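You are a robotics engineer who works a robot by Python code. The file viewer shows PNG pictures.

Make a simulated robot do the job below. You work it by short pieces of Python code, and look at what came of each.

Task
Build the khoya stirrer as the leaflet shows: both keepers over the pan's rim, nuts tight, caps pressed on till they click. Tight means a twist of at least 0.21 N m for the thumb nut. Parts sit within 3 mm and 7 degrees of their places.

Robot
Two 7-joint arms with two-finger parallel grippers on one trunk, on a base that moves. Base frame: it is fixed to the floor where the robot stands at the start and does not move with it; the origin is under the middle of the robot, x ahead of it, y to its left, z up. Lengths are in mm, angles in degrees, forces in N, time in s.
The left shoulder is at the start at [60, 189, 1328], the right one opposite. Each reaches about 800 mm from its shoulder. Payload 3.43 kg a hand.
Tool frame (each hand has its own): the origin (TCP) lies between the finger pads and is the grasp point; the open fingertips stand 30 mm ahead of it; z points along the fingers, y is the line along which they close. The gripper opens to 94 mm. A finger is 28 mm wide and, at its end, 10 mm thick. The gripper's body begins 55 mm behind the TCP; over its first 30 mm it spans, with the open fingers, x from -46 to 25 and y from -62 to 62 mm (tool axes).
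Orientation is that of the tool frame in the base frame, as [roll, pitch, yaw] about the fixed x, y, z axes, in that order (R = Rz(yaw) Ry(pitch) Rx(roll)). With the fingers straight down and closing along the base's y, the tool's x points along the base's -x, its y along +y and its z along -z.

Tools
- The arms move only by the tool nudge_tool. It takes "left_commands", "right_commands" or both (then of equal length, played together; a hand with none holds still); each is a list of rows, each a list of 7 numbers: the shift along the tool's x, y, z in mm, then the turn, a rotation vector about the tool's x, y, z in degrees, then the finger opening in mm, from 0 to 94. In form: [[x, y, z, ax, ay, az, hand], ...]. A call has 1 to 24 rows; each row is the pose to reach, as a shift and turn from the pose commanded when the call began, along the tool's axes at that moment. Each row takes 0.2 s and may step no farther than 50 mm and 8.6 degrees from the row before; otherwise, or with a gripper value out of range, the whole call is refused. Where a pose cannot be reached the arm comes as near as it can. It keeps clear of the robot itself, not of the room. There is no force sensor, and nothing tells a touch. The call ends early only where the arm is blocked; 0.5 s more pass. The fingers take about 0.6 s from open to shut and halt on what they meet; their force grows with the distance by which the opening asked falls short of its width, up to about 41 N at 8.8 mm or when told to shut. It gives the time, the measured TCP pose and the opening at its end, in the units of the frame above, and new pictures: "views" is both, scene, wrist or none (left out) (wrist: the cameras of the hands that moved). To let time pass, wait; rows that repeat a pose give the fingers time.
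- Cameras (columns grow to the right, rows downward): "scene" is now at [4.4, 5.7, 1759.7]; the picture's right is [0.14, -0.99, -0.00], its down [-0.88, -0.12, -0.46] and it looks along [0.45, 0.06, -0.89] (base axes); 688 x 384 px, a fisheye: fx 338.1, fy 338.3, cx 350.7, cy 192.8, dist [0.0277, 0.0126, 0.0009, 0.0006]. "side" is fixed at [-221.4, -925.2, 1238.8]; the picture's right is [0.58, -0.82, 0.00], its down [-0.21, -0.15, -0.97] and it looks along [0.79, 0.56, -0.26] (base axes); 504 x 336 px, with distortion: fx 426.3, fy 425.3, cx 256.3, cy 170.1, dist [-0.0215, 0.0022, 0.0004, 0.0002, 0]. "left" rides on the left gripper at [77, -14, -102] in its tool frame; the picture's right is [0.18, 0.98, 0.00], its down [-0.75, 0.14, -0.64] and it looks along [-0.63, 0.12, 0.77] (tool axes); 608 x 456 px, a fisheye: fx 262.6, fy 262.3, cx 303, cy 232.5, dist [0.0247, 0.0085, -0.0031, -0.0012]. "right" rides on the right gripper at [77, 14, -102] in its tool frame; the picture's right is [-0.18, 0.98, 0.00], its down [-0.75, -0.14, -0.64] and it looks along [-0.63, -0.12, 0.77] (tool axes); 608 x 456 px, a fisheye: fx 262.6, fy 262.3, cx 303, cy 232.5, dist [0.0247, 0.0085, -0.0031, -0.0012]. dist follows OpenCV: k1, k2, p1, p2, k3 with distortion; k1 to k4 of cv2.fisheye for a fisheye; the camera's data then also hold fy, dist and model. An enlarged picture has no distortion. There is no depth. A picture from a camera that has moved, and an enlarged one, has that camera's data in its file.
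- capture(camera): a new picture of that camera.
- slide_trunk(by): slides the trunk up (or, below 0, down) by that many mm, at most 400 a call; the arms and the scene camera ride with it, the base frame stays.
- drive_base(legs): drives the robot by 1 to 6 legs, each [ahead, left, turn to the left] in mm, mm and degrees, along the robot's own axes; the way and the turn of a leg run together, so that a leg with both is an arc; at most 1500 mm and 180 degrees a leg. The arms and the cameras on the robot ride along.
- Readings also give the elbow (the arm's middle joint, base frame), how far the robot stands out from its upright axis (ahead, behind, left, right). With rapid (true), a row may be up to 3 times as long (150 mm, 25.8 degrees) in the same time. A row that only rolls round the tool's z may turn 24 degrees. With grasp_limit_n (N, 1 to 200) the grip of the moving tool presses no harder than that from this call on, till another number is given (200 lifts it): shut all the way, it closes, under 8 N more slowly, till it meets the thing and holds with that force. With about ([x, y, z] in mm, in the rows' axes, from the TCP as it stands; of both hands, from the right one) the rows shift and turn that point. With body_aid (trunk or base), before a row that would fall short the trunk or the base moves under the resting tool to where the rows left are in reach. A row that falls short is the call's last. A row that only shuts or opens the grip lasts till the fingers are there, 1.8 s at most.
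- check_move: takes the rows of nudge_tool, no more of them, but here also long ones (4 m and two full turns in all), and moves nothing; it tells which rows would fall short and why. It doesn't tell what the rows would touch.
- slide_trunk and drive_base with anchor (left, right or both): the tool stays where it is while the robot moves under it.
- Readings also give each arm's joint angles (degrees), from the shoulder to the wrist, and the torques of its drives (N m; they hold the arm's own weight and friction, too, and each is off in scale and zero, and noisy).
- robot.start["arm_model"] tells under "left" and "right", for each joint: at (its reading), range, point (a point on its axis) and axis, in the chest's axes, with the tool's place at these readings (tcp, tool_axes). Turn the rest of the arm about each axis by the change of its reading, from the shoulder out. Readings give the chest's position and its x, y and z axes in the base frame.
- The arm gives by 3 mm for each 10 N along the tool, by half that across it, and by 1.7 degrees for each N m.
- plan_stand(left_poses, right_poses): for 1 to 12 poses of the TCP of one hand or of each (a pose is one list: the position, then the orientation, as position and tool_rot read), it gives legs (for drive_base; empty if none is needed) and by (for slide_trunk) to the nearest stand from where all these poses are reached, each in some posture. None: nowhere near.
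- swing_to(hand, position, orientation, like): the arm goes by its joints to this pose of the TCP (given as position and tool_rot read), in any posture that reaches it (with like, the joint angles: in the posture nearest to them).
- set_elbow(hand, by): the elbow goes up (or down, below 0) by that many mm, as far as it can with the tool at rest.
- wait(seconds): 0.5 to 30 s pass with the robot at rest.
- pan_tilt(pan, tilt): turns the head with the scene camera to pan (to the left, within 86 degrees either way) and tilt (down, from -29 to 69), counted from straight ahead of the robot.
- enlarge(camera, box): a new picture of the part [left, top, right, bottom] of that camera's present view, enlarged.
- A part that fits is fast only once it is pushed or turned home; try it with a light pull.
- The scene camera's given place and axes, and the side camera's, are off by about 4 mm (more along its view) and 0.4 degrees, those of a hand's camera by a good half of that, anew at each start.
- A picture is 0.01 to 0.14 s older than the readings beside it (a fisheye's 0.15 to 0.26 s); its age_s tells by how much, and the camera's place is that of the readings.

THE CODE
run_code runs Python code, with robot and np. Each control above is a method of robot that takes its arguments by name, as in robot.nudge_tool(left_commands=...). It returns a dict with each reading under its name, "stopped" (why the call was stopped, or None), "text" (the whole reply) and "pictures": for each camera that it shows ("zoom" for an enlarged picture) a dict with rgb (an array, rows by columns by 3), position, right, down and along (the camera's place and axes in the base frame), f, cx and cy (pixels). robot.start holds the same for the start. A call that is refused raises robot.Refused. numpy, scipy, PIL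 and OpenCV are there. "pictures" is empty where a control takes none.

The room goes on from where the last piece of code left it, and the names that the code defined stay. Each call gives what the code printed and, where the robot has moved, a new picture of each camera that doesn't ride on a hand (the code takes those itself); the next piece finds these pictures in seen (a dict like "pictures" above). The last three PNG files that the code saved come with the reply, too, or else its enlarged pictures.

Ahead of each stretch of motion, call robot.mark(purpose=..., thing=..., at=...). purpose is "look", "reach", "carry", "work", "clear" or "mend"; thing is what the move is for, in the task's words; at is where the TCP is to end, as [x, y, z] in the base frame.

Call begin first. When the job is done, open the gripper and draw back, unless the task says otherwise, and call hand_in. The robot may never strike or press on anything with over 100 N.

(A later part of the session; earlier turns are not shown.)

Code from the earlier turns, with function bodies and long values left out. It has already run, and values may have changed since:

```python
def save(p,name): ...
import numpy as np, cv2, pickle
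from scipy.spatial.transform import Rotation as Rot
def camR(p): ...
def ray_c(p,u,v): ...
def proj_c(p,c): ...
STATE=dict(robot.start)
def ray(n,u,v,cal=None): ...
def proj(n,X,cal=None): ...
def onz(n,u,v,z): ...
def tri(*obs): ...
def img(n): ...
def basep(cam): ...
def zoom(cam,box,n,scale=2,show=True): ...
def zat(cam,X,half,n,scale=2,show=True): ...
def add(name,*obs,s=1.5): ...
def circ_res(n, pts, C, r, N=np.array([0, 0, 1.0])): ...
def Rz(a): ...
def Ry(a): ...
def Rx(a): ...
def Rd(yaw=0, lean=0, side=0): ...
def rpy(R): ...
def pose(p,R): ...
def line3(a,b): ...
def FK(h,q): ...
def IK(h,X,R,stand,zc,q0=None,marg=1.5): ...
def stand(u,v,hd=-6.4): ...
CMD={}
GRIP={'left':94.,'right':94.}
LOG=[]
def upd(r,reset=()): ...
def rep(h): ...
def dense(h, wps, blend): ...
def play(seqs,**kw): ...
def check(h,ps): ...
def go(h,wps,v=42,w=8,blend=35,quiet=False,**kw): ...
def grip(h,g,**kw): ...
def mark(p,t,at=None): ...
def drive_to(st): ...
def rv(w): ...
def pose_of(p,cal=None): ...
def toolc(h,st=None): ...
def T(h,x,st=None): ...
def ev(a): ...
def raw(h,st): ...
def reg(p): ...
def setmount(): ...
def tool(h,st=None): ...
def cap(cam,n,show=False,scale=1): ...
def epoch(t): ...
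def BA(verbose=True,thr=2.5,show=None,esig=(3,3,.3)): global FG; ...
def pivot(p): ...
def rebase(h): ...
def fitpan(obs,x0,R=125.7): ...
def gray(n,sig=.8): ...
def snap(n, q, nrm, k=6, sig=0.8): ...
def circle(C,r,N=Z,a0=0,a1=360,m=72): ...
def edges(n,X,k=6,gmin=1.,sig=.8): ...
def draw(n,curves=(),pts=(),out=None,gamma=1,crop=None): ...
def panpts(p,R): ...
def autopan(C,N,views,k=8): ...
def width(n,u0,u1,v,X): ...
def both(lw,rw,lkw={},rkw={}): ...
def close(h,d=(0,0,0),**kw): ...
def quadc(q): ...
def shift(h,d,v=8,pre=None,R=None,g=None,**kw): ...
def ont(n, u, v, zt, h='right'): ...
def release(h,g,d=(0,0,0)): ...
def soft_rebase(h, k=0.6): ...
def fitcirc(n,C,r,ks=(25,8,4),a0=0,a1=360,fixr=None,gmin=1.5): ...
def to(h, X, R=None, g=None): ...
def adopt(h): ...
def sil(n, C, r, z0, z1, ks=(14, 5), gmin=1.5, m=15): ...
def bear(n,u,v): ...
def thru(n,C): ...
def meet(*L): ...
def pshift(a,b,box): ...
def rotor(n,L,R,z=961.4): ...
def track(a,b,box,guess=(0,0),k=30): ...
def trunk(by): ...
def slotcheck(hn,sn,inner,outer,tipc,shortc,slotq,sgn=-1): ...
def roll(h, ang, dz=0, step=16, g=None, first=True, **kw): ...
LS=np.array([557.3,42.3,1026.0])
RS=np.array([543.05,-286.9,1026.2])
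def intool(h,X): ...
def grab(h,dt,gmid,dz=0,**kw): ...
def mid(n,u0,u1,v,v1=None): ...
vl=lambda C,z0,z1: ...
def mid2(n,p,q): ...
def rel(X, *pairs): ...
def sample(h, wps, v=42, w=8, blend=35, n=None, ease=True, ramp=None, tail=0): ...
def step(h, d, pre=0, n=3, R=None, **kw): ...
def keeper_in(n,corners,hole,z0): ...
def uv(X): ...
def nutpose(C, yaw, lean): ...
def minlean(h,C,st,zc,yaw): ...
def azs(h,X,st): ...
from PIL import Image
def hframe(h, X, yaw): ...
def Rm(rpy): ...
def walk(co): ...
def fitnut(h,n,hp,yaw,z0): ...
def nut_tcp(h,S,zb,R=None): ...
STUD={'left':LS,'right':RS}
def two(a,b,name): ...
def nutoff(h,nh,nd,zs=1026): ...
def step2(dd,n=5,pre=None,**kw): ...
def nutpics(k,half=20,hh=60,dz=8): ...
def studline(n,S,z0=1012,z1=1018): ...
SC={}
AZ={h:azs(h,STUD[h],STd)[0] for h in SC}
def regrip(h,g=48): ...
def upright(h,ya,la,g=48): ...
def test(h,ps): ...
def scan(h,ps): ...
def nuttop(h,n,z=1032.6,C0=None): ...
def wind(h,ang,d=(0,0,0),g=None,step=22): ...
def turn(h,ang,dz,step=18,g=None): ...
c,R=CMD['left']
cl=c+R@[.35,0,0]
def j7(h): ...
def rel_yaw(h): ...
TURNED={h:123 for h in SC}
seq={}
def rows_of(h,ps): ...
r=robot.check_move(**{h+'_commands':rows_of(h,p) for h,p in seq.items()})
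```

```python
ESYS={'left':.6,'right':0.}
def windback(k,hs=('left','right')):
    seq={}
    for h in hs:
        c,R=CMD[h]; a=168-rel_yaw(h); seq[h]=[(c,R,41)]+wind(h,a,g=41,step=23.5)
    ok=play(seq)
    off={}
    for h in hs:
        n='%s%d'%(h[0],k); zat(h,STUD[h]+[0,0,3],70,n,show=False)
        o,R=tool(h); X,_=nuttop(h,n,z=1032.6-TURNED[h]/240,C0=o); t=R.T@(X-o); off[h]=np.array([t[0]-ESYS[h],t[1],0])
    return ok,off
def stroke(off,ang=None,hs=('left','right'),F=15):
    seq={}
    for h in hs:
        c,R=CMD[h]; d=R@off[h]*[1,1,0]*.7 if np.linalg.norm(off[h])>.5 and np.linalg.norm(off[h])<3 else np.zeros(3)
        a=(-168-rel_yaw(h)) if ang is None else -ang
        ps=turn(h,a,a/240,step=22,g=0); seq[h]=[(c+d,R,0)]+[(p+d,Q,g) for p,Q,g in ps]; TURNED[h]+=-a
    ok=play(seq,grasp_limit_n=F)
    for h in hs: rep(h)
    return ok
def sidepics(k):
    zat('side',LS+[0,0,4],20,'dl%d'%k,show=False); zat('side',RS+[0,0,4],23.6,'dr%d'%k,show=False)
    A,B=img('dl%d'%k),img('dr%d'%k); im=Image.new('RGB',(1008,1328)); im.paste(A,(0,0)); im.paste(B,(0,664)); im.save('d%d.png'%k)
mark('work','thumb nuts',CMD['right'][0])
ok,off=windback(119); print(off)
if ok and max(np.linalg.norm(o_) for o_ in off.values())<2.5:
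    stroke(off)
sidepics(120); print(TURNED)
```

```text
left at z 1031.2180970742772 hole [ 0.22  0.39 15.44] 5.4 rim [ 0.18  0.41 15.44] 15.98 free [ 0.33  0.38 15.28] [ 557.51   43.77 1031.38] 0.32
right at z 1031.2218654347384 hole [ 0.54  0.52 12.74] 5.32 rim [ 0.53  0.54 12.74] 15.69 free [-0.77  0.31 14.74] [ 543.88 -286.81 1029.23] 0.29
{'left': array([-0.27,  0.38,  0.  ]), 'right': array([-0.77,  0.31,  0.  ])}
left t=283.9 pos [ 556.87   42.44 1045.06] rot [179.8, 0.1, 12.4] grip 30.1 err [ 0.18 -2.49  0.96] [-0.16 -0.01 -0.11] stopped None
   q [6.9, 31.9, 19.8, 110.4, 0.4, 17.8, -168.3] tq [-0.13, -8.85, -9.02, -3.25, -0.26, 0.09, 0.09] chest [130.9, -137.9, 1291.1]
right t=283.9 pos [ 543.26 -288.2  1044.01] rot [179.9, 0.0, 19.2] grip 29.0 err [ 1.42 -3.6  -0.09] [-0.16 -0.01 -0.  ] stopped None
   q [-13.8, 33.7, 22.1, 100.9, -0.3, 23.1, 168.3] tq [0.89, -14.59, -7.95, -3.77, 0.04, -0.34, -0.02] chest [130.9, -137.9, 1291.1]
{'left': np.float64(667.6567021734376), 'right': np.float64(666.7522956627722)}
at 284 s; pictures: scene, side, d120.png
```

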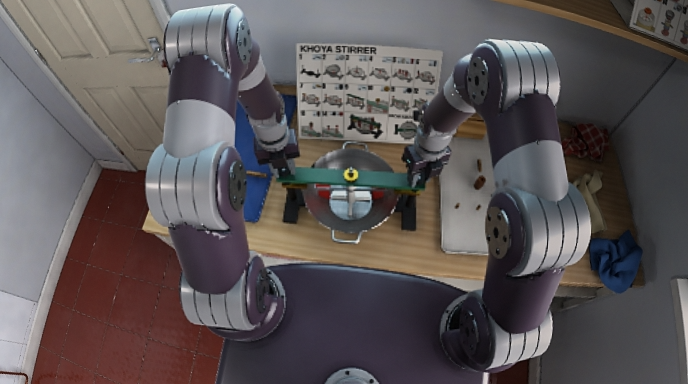

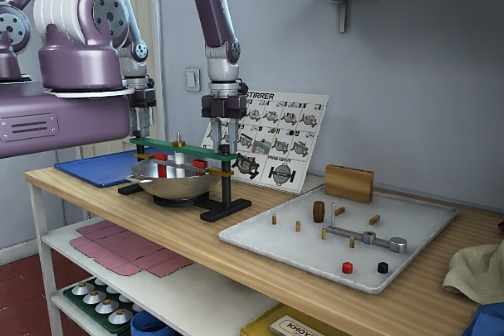

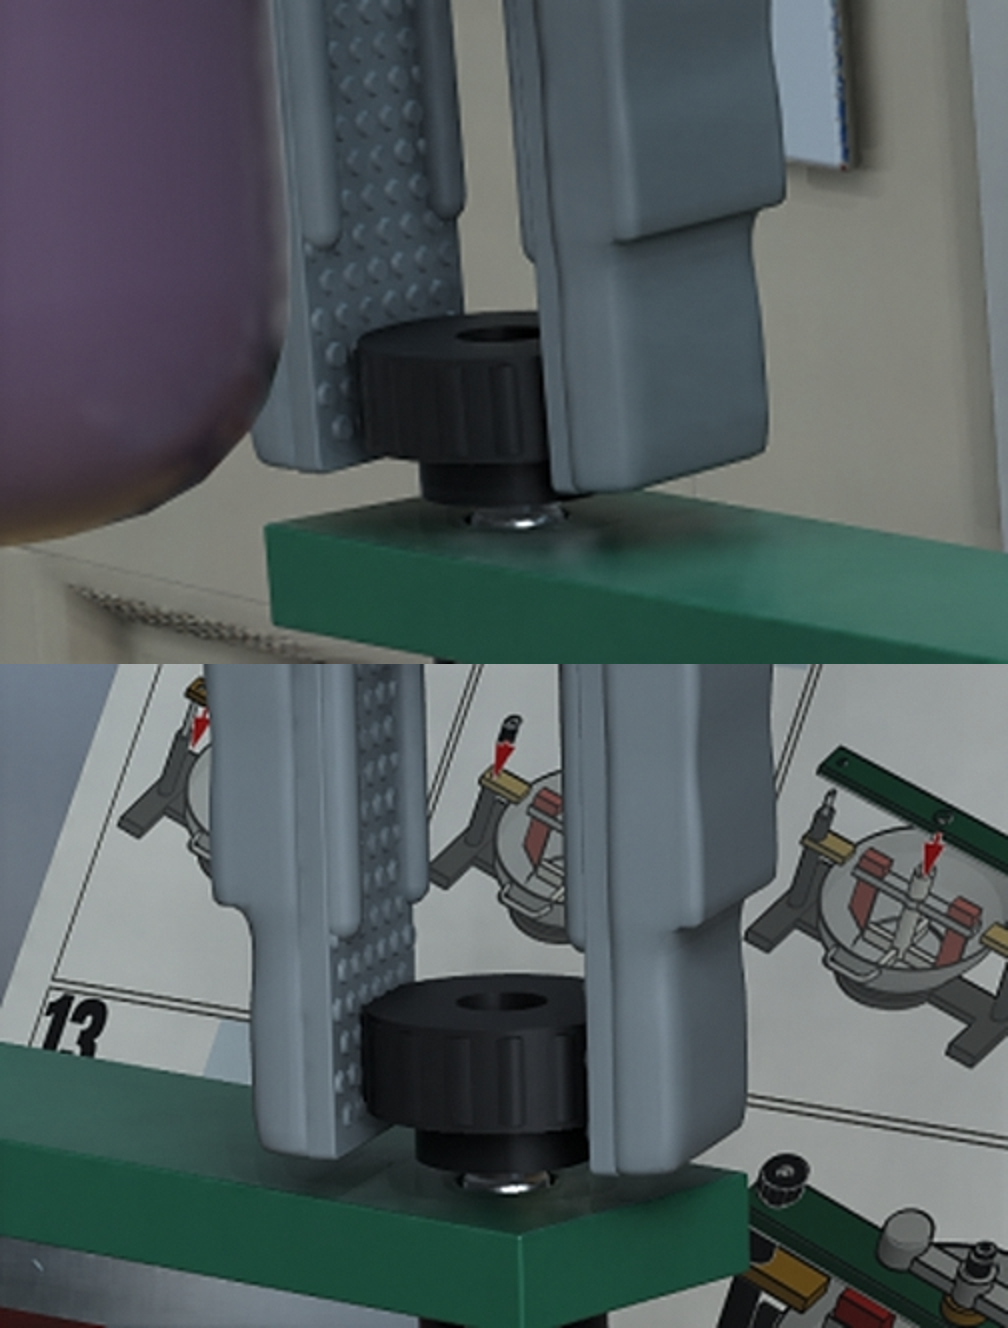

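```python
ok,off=windback(121); print(off)
if ok and max(np.linalg.norm(o_) for o_ in off.values())<2.5:
    stroke(off)
sidepics(122); print(TURNED)
```

```text
left at z 1029.8180970742771 hole [ 0.79 -0.24 13.87] 5.34 rim [ 0.76 -0.26 13.87] 15.8 free [-0.04 -0.12 15.1 ] [ 556.85   45.33 1028.59] 0.27
right at z 1029.8218654347384 hole [ 0.54 -0.11 14.56] 5.41 rim [ 0.55 -0.09 14.56] 15.96 free [ 0.47 -0.11 14.7 ] [ 541.92 -286.   1029.69] 0.35
{'left': array([-0.64, -0.12,  0.  ]), 'right': array([ 0.47, -0.11,  0.  ])}
left t=293.4 pos [ 557.05   43.13 1043.41] rot [-179.9, -0.1, 12.5] grip 30.8 err [ 0.79 -1.97  0.71] [ 0.1  -0.02  0.02] stopped None
   q [6.8, 28.5, 27.4, 105.6, -0.4, 18.3, -167.3] tq [0.43, -8.39, -9.14, -3.18, -0.13, -0.04, 0.13] chest [130.2, -138.4, 1295.2]
right t=293.4 pos [ 542.85 -286.98 1042.5 ] rot [179.9, -0.3, 19.0] grip 31.3 err [ 1.01 -2.38 -0.2 ] [-0.1  -0.3  -0.16] stopped None
   q [-13.8, 31.7, 27.2, 97.6, -0.1, 23.1, 168.2] tq [1.1, -13.92, -6.37, -2.02, 0.11, 0.33, -0.04] chest [130.2, -138.4, 1295.2]
{'left': np.float64(1003.6567021734377), 'right': np.float64(1002.7522956627722)}
at 293 s; pictures: scene, side, d122.png
```

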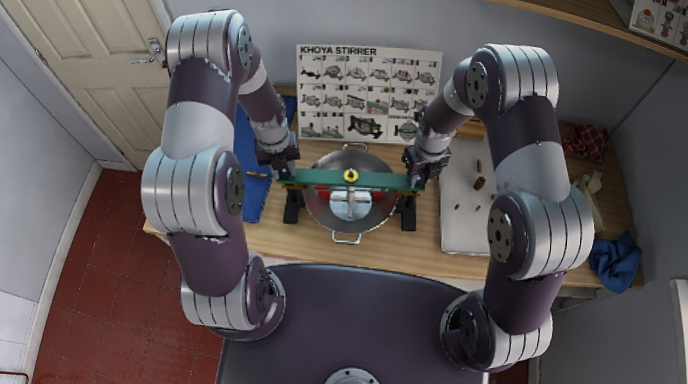

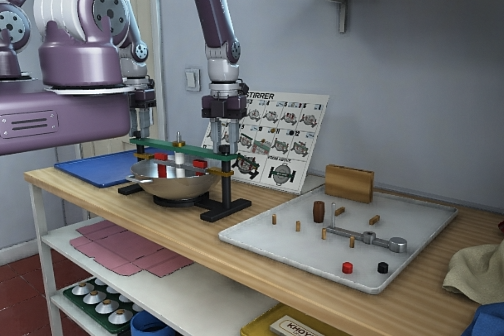

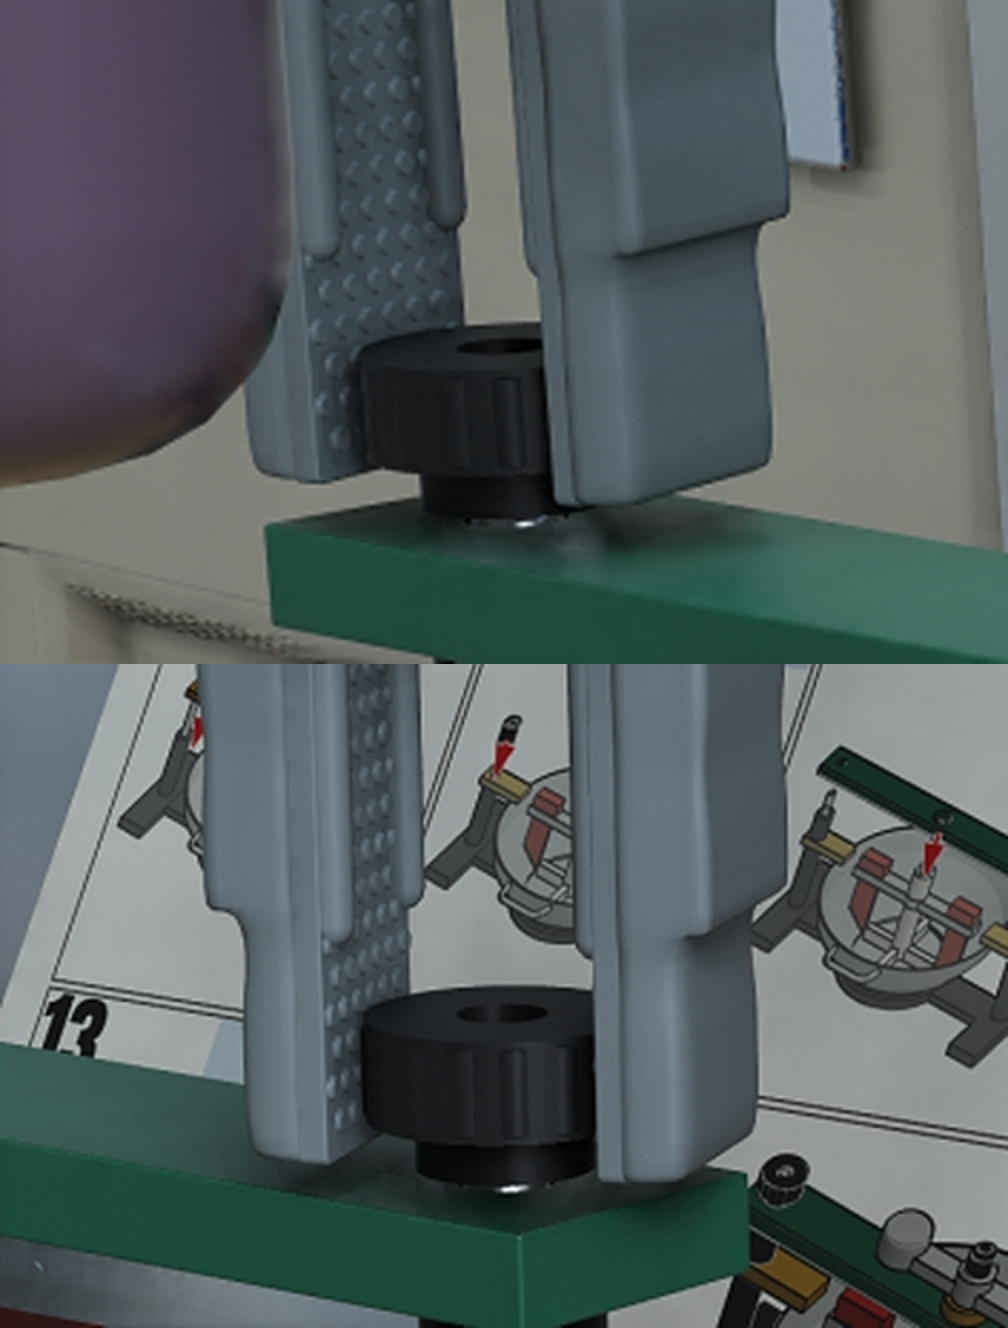

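```python
def windback(k,hs=('left','right'),up=0,to=168):
    seq={}
    for h in hs:
        c,R=CMD[h]; a=to-rel_yaw(h); ps=wind(h,a,g=41,step=23.5); seq[h]=[(c,R,41)]+[(p+[0,0,up*min(1,(i+1)/4)],Q,g) for i,(p,Q,g) in enumerate(ps)]
    ok=play(seq)
    off={}
    for h in hs:
        n='%s%d'%(h[0],k); zat(h,STUD[h]+[0,0,3],70,n,show=False)
        o,R=tool(h); X,_=nuttop(h,n,z=1032.6-TURNED[h]/240,C0=o); t=R.T@(X-o); off[h]=np.array([t[0]-ESYS[h],t[1],0])
    return ok,off
ESYS={'left':.3,'right':0.}
ok,off=windback(123,up=.8); print(off)
if ok and max(np.linalg.norm(o_) for o_ in off.values())<2.5:
    stroke(off)
sidepics(124); print(TURNED)
```

```text
left at z 1028.4180970742773 hole [ 1.39  0.01 15.05] 5.28 rim [ 1.46  0.03 15.05] 15.83 free [ 0.29  0.2  16.7 ] [ 556.43   44.28 1026.77] 0.17
right at z 1028.4218654347383 hole [ 1.44  0.52 14.12] 5.33 rim [ 1.57  0.54 14.12] 15.79 free [ 0.22  0.31 16.06] [ 541.67 -287.34 1026.47] 0.37
{'left': array([-0.01,  0.2 ,  0.  ]), 'right': array([0.22, 0.31, 0.  ])}
left t=302.5 pos [ 555.64   44.64 1042.72] rot [-180.0, 0.2, 12.4] grip 29.1 err [-0.63 -0.46  0.62] [-0.07  0.07 -0.08] stopped None
   q [6.9, 28.0, 29.4, 104.1, 0.3, 18.5, -168.2] tq [1.88, -7.84, -8.38, -2.42, -0.3, 0.3, 0.07] chest [131.0, -139.1, 1299.4]
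right t=302.5 pos [ 542.41 -286.44 1042.66] rot [179.7, -0.3, 19.5] grip 29.1 err [ 0.57 -1.84  0.56] [-0.2  -0.35  0.2 ] stopped None
   q [-13.9, 29.7, 32.1, 94.2, -0.6, 23.6, 168.4] tq [1.83, -13.76, -7.9, -3.04, -0.1, -0.03, 0.03] chest [131.0, -139.1, 1299.4]
{'left': np.float64(1339.6567021734377), 'right': np.float64(1338.7522956627722)}
at 302 s; pictures: scene, side, d124.png
```

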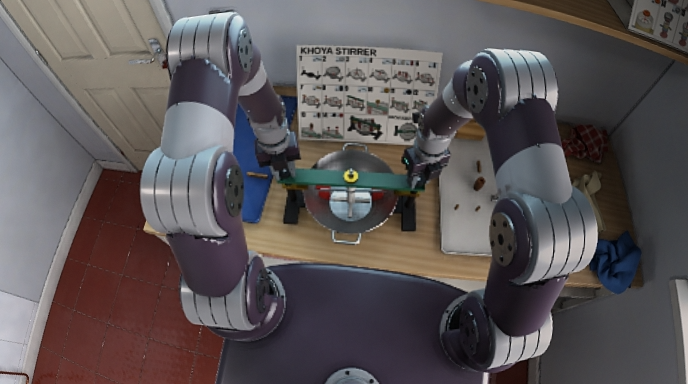

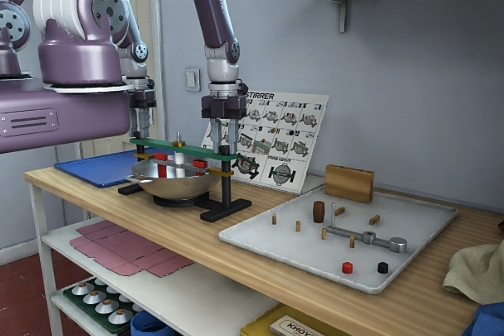

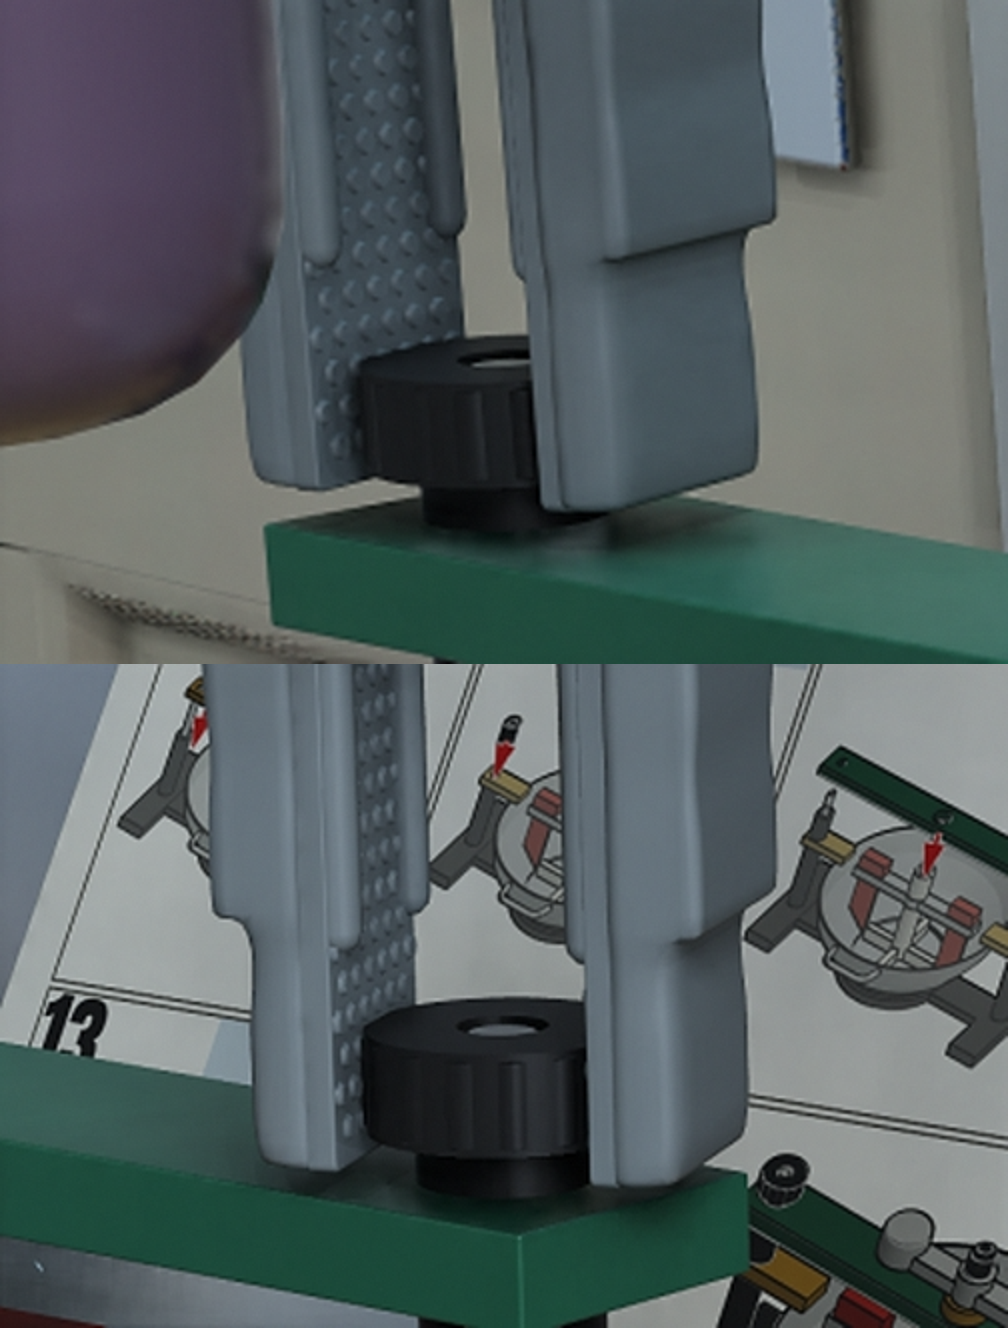

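```python
def tq7(h): return STATE[h+'_joint torques'][6]
B7={h:np.array([l[h+'_joint torques'][6] for l in LOG[-45:] if h+'_joint torques' in l]) for h in SC}
print({h:(v.mean().round(3),v.std().round(3)) for h,v in B7.items()})
B7={h:v.mean() for h,v in B7.items()}
def twist(h): return (tq7(h)-B7[h])*(-1 if h=='left' else 1)
ok,off=windback(125,up=.3); print(off)
if ok and max(np.linalg.norm(o_) for o_ in off.values())<2.5:
    stroke(off,ang=100)
    print([round(twist(h),2) for h in SC])
    for i in range(6):
        if max(twist(h) for h in SC)>.12: break
        seq={}
        for h in SC:
            c,R=CMD[h]; seq[h]=[(c+[0,0,-.08*x],Rz(-20*x)@R,0) for x in (.55,1)]; TURNED[h]+=20
        play(seq); print(TURNED['left'],[round(twist(h),2) for h in SC],[j7(h) for h in SC])
sidepics(126); print(TURNED)
zat('left',LS,70,'l126'); zat('right',RS,70,'r126')
```

```text
{'left': (np.float64(0.092), np.float64(0.027)), 'right': (np.float64(-0.033), np.float64(0.033))}
left at z 1027.0180970742772 hole [ 2.91  0.99 16.82] 5.27 rim [ 3.12  0.91 16.82] 17.14 free [ 5.35  0.64 12.57] [ 562.15   42.68 1031.26] 2.16
right at z 1027.0218654347384 hole [ 1.1  -0.26 14.72] 5.36 rim [ 1.07 -0.24 14.72] 15.83 free [ 0.55 -0.35 15.6 ] [ 543.11 -286.62 1026.14] 0.3
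{'left': array([5.05, 0.64, 0.  ]), 'right': array([ 0.55, -0.35,  0.  ])}
{'left': np.float64(1339.6567021734377), 'right': np.float64(1338.7522956627722)}
at 307 s; pictures: scene, side, d126.png, l126.png, r126.png
```

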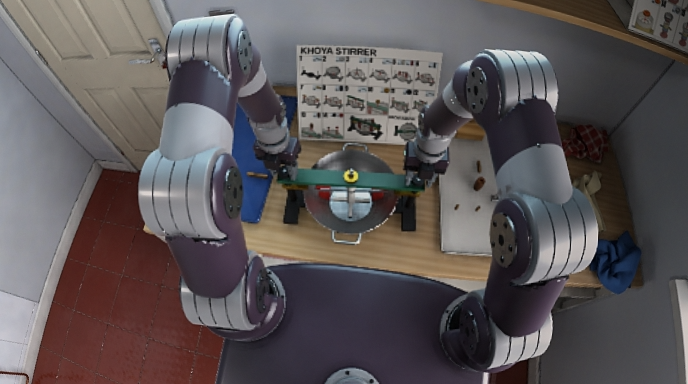

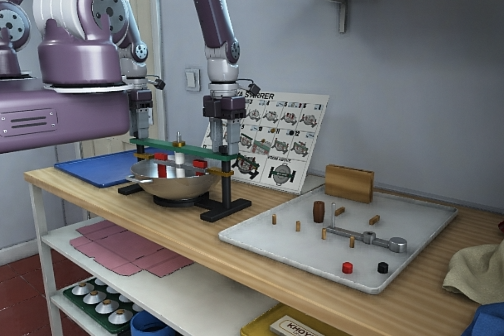

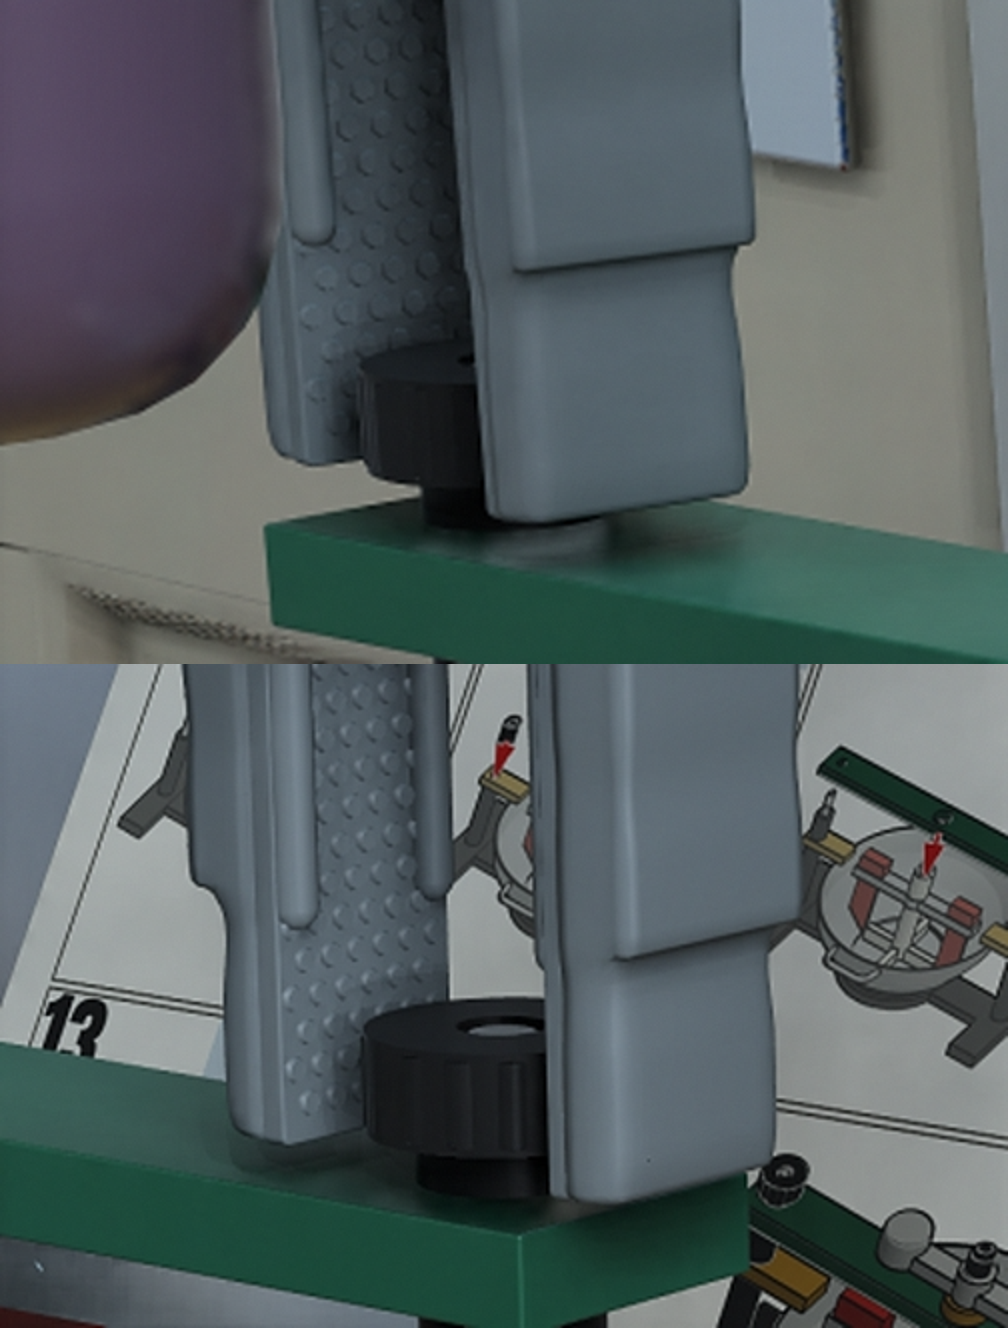

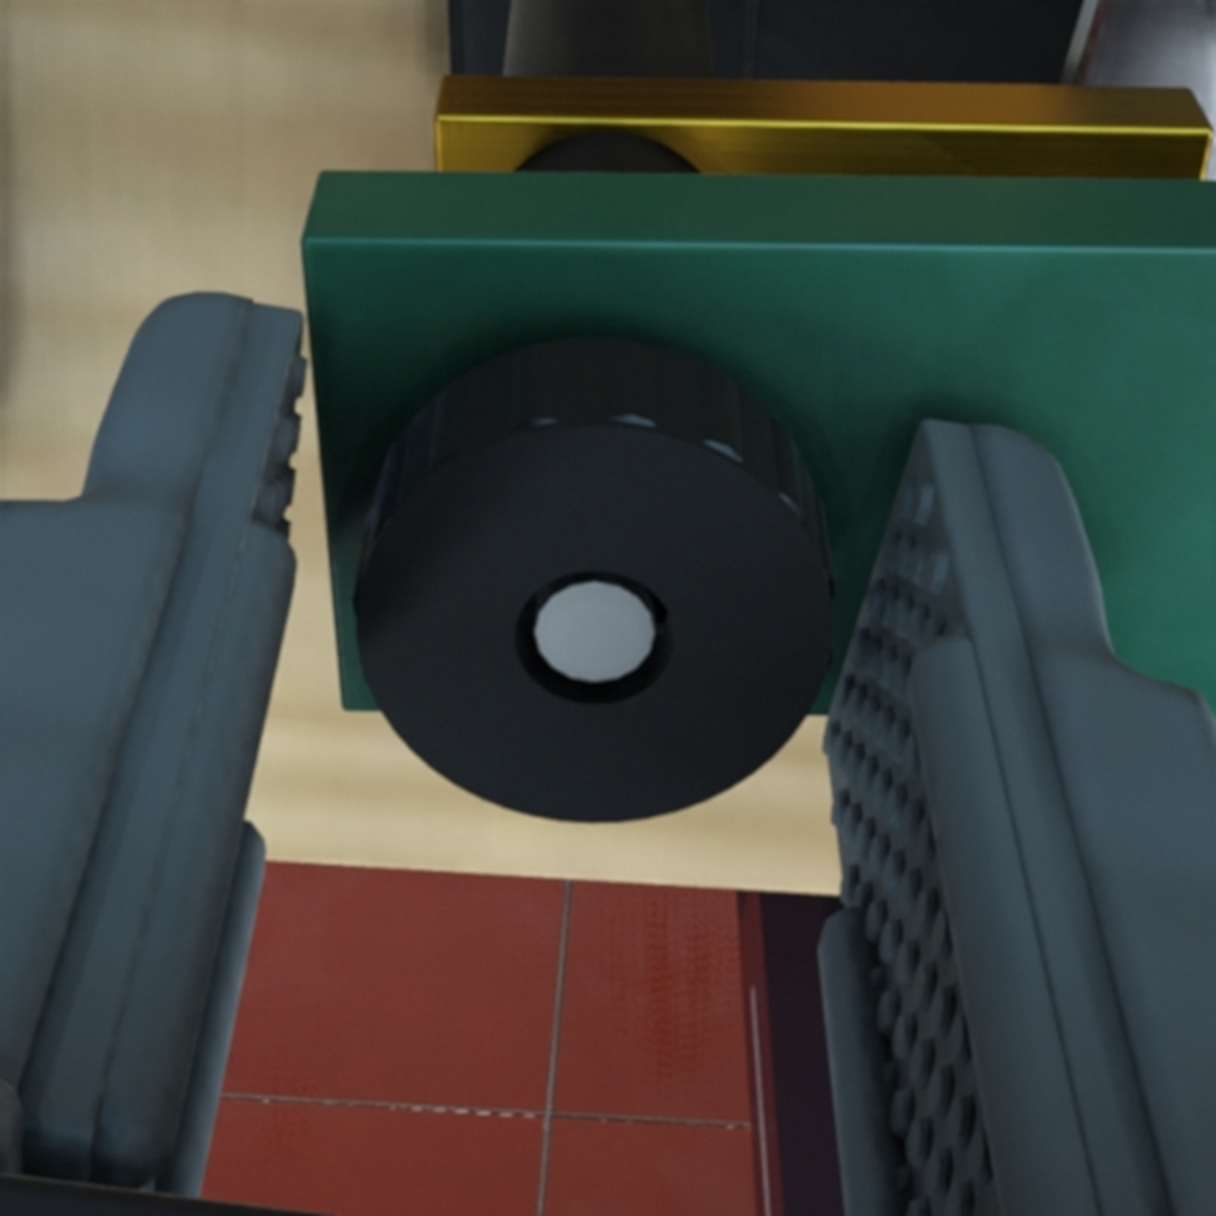

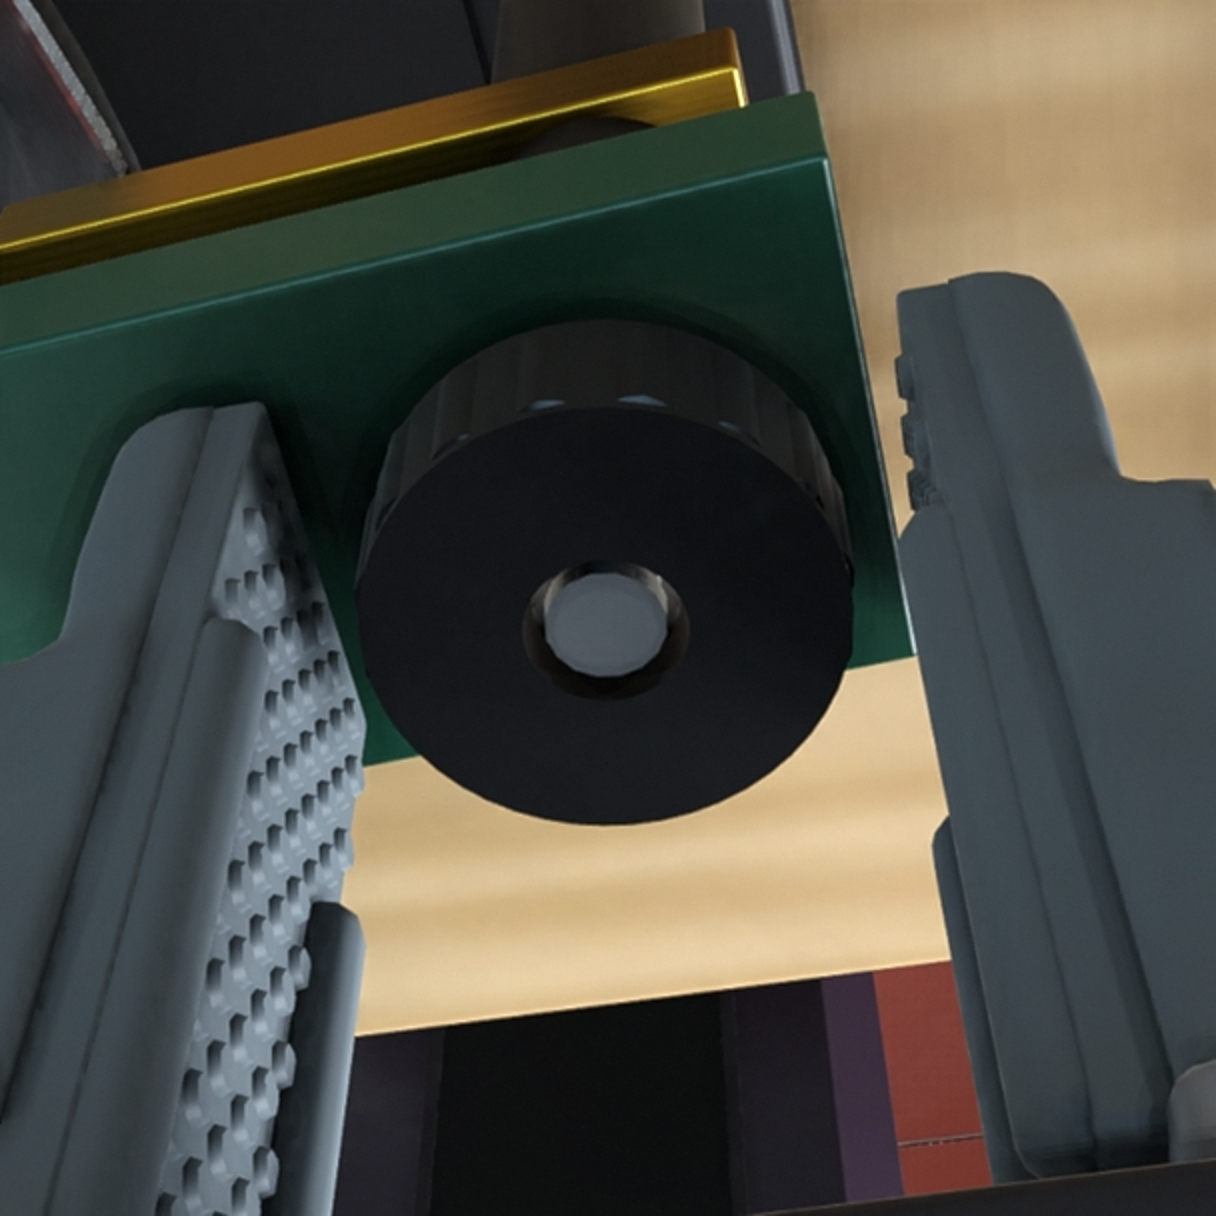

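```python
o,R=tool('left'); X=ont('l126',594,637,16.6,'left'); print(X)
Xb=o+R@np.array(X) if abs(X[2]-16.6)<.1 else np.array(X)
f=fitcirc('l126',Xb,16,ks=(8,5,3),a0=rel_yaw('left')-70,a1=rel_yaw('left')+70); t=R.T@(f[0]-o); print(f,t)
off['left']=np.array([t[0]-.3,t[1],0]); print(off)
if max(np.linalg.norm(o_) for o_ in off.values())<2.5:
    stroke(off,ang=110)
    print([round(twist(h),2) for h in SC])
    for i in range(6):
        if max(twist(h) for h in SC)>.12: break
        seq={}
        for h in SC:
            c,R=CMD[h]; seq[h]=[(c+[0,0,-.08*x],Rz(-20*x)@R,0) for x in (.55,1)]; TURNED[h]+=20
        play(seq); print(TURNED['left'],[round(twist(h),2) for h in SC],[j7(h) for h in SC])
sidepics(127); print(TURNED)
zat('left',LS,70,'l127'); zat('right',RS,70,'r127')
```

```text
[ 0.52  0.85 16.6 ]
(array([ 557.25,   43.44, 1027.24]), np.float64(15.995425216896807), 71, np.float64(0.0036298906815938423)) [ 0.41  0.88 16.6 ]
{'left': array([0.11, 0.88, 0.  ]), 'right': array([ 0.55, -0.35,  0.  ])}
left t=309.7 pos [ 557.09   43.71 1042.59] rot [180.0, 0.0, -121.6] grip 31.4 err [ 0.87 -0.77  0.65] [ 0.01  0.02 -0.05] stopped None
   q [6.8, 26.2, 32.5, 102.0, -0.4, 19.2, 58.6] tq [-1.76, -9.08, -8.38, -2.16, 0.06, 0.22, 0.07] chest [130.4, -137.1, 1298.3]
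right t=309.7 pos [ 543.31 -284.4  1042.51] rot [-179.7, -0.1, -115.1] grip 31.3 err [ 1.07 -0.02  0.57] [-0.24 -0.23 -0.14] stopped None
   q [-13.9, 29.2, 33.0, 93.4, -0.5, 24.0, -57.3] tq [0.57, -13.47, -7.2, -2.76, 0.25, 0.22, 0.08] chest [130.4, -137.1, 1298.3]
[np.float64(0.02), np.float64(0.11)]
1469.6567021734377 [np.float64(0.02), np.float64(-0.12)] [38.4, -37.9]
1489.6567021734377 [np.float64(-0.02), np.float64(0.13)] [18.8, -17.8]
{'left': np.float64(1489.6567021734377), 'right': np.float64(1488.7522956627722)}
at 312 s; pictures: scene, side, d127.png, l127.png, r127.png
```

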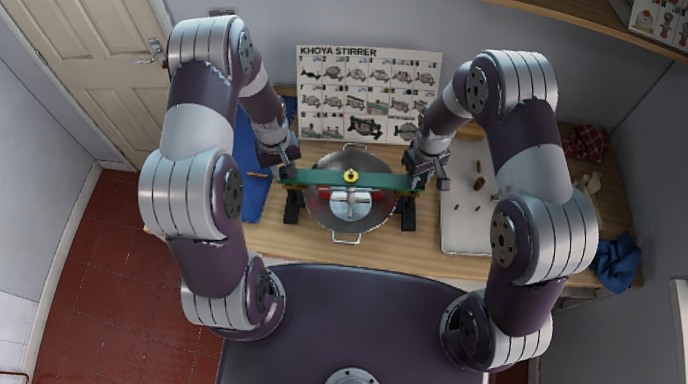

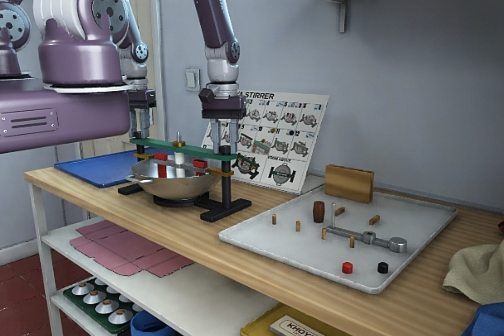

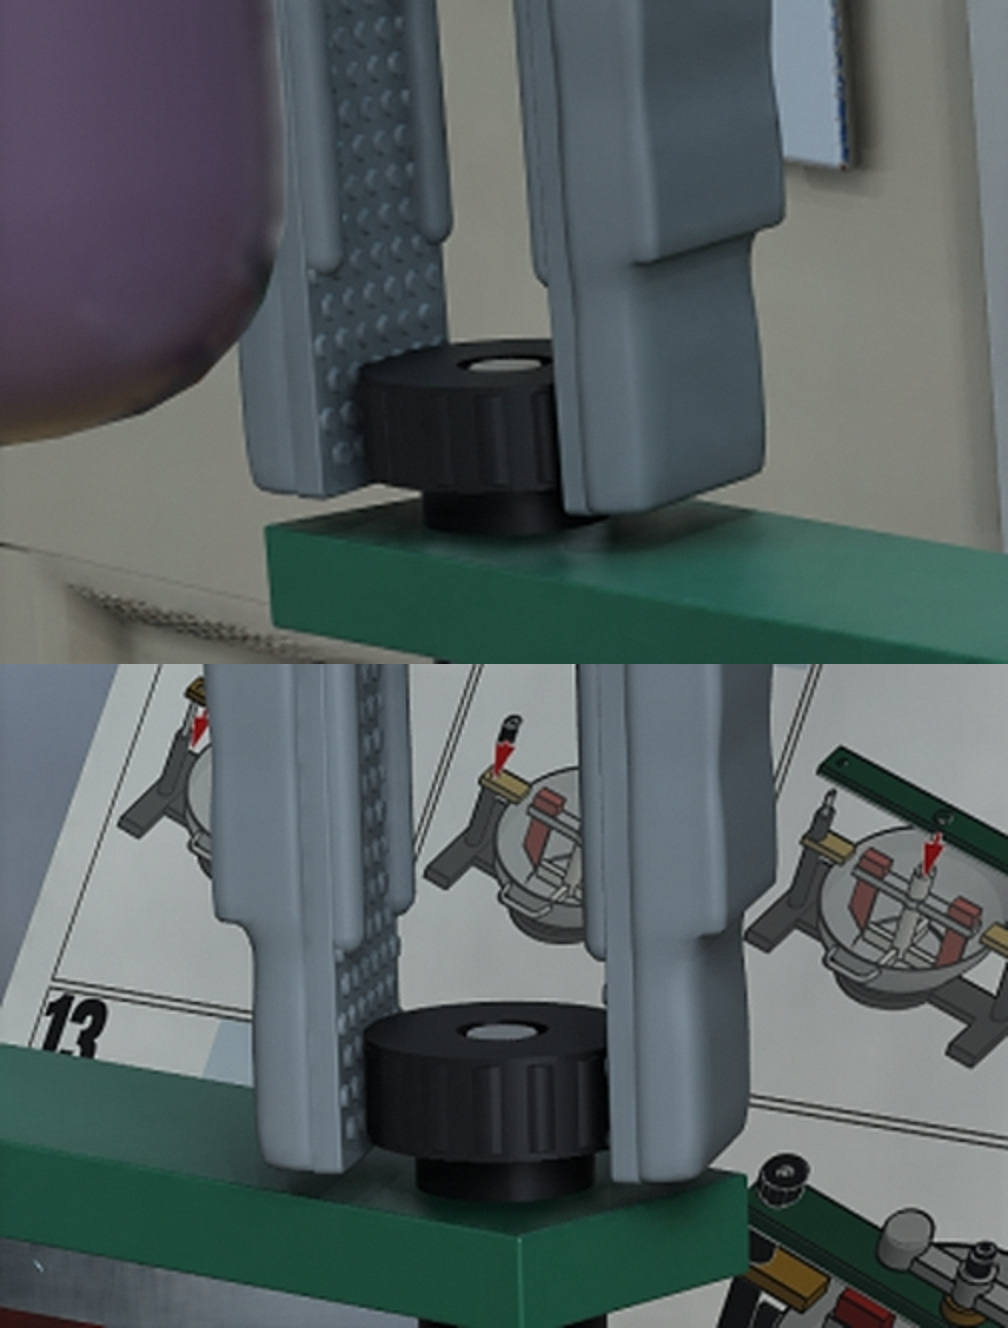

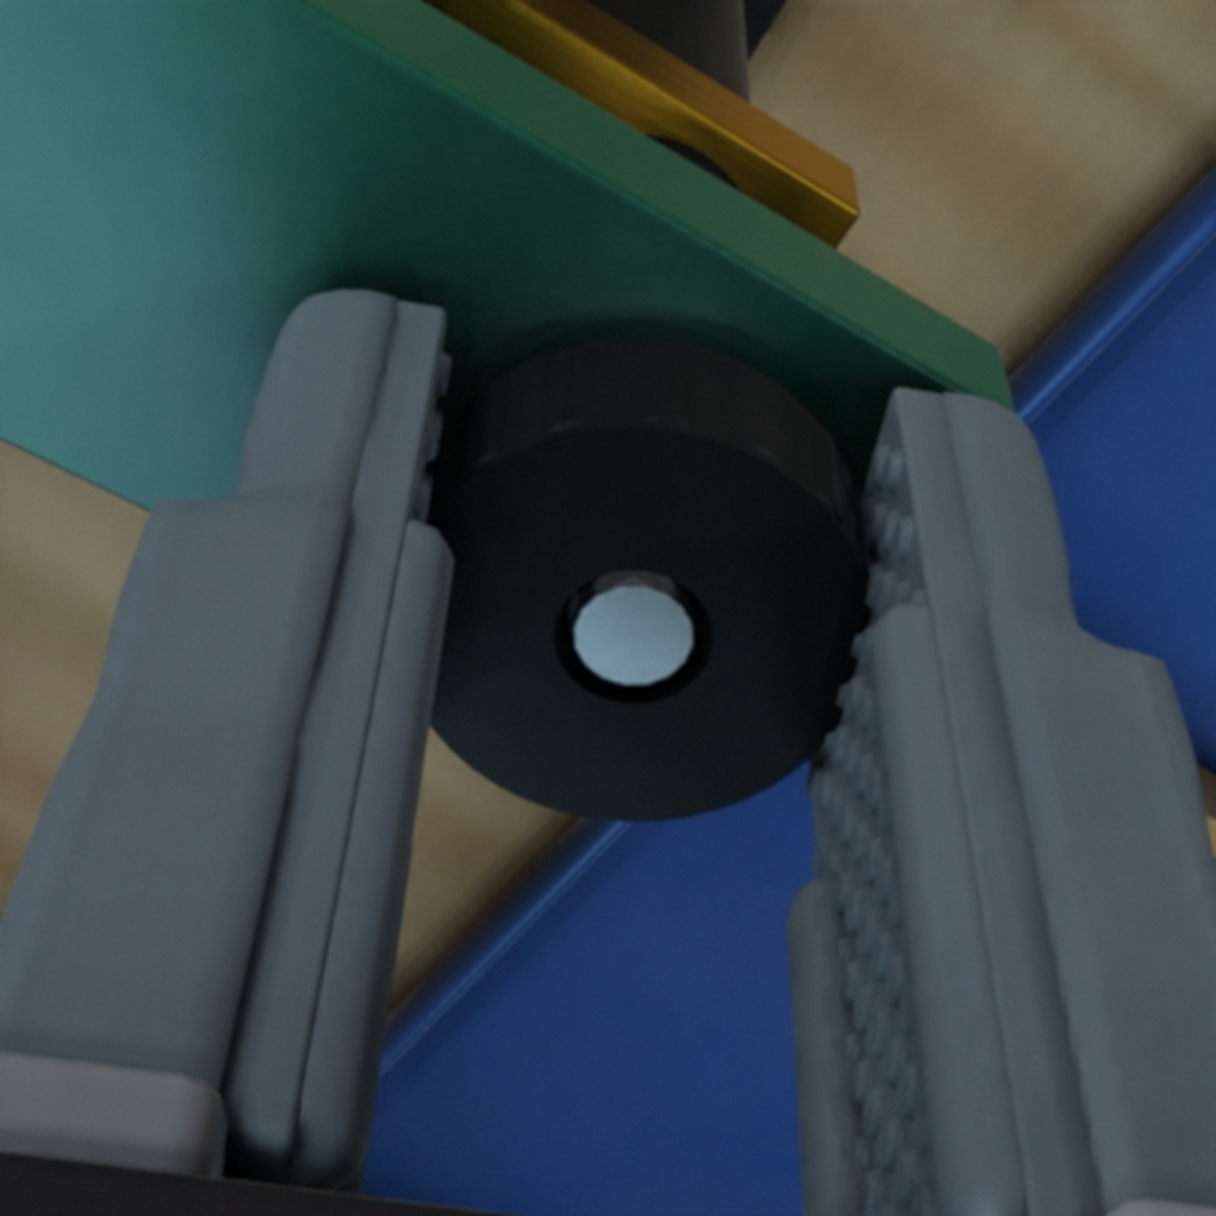

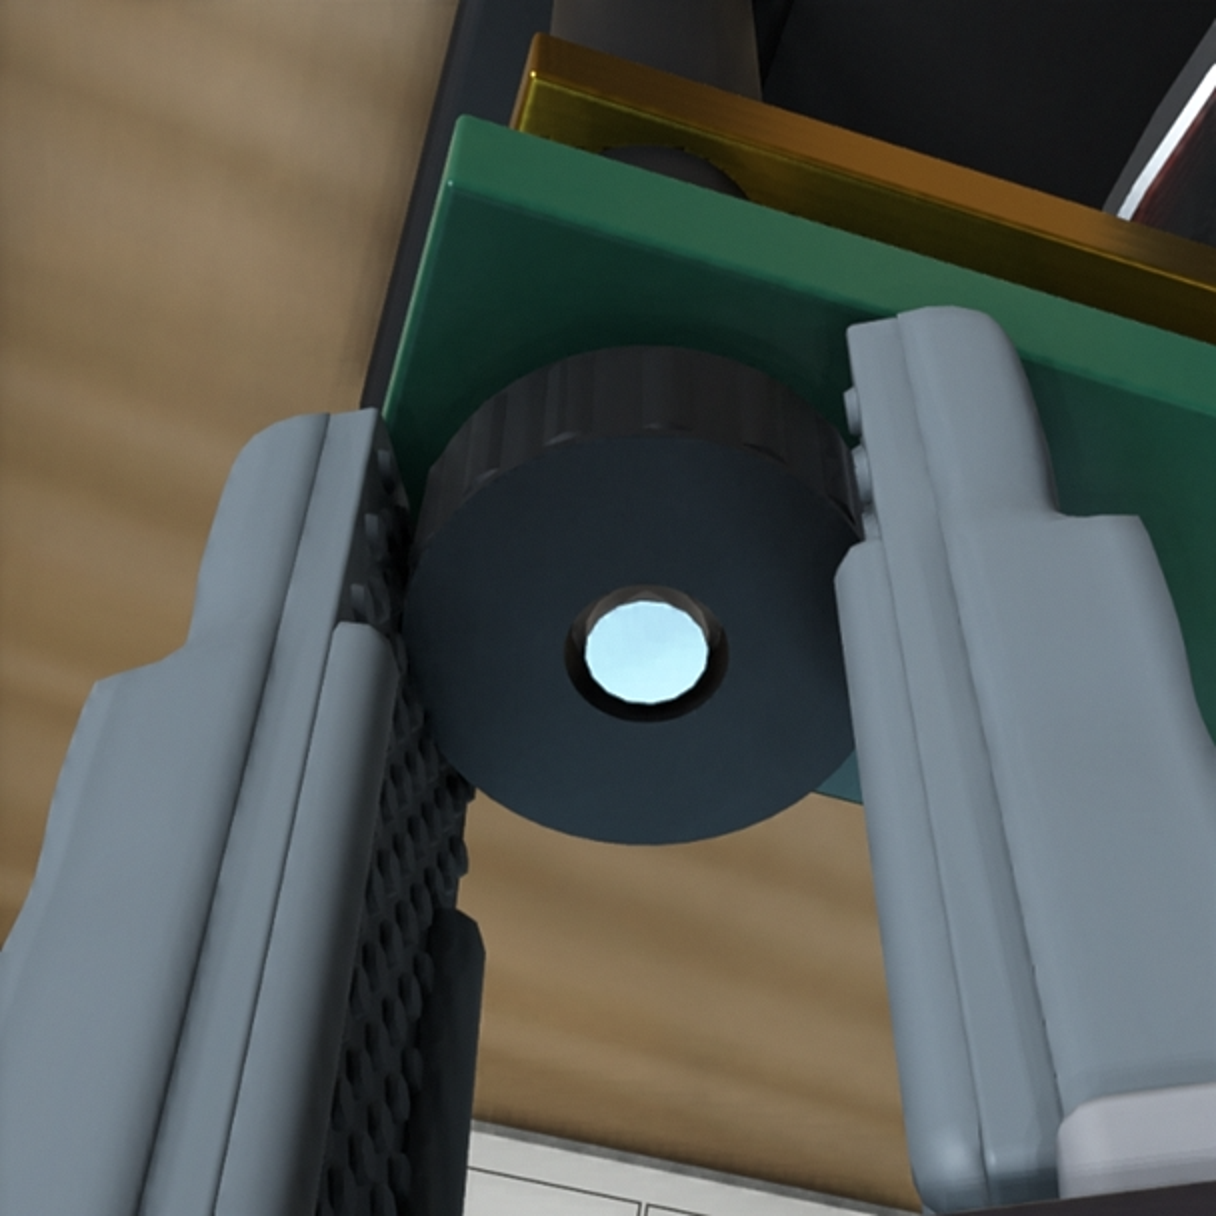

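```python
def ribs(h,k):
    n='%sq%d'%(h[0],k); zat(h,T(h,[0,0,16.5]),60,n,show=False); return n
HIST=[]
def nudge_turn(hs,a,k):
    seq={}
    for h in hs:
        c,R=CMD[h]; seq[h]=[(c+[0,0,-a/240*x*.7],Rz(-a*x)@R,0) for x in (.6,1)]; TURNED[h]+=a
    play(seq); HIST.append((k,dict(TURNED),{h:twist(h) for h in SC}))
    print(k,{h:(round(TURNED[h]),round(twist(h),2),j7(h),STATE[h+'_grip_width']) for h in SC},STATE['stopped'])
    return [ribs(h,k) for h in SC]
names=[[ribs(h,0) for h in SC]]
act=['left','right']
for k in range(1,5):
    names.append(nudge_turn(act,15,k))
    act=[h for h in act if twist(h)<.26]
    if not act: break
def strip(names,fn):
    im=Image.new('RGB',(1400,230*len(names)))
    for i,row in enumerate(names):
        for j,n in enumerate(row):
            a=np.array(img(n).crop((258,290,958,520)))/255.; im.paste(Image.fromarray((255*np.clip(a*2.2,0,1)**.7).astype(np.uint8)),(700*j,230*i))
    im.save(fn+'.png')
strip(names,'ribs128'); sidepics(128)
```

```text
1 {'left': (1505, np.float64(0.13), 3.8, 30.6), 'right': (1504, np.float64(0.24), -3.7, 31.0)} None
2 {'left': (1520, np.float64(0.07), -12.1, 31.2), 'right': (1519, np.float64(0.06), 11.8, 30.3)} None
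3 {'left': (1535, np.float64(-0.05), -26.0, 29.4), 'right': (1534, np.float64(0.34), 26.9, 29.9)} None
4 {'left': (1550, np.float64(0.26), -40.7, 30.5), 'right': (1534, np.float64(0.11), 27.0, 29.9)} None
at 316 s; pictures: scene, side, ribs128.png, d128.png
```

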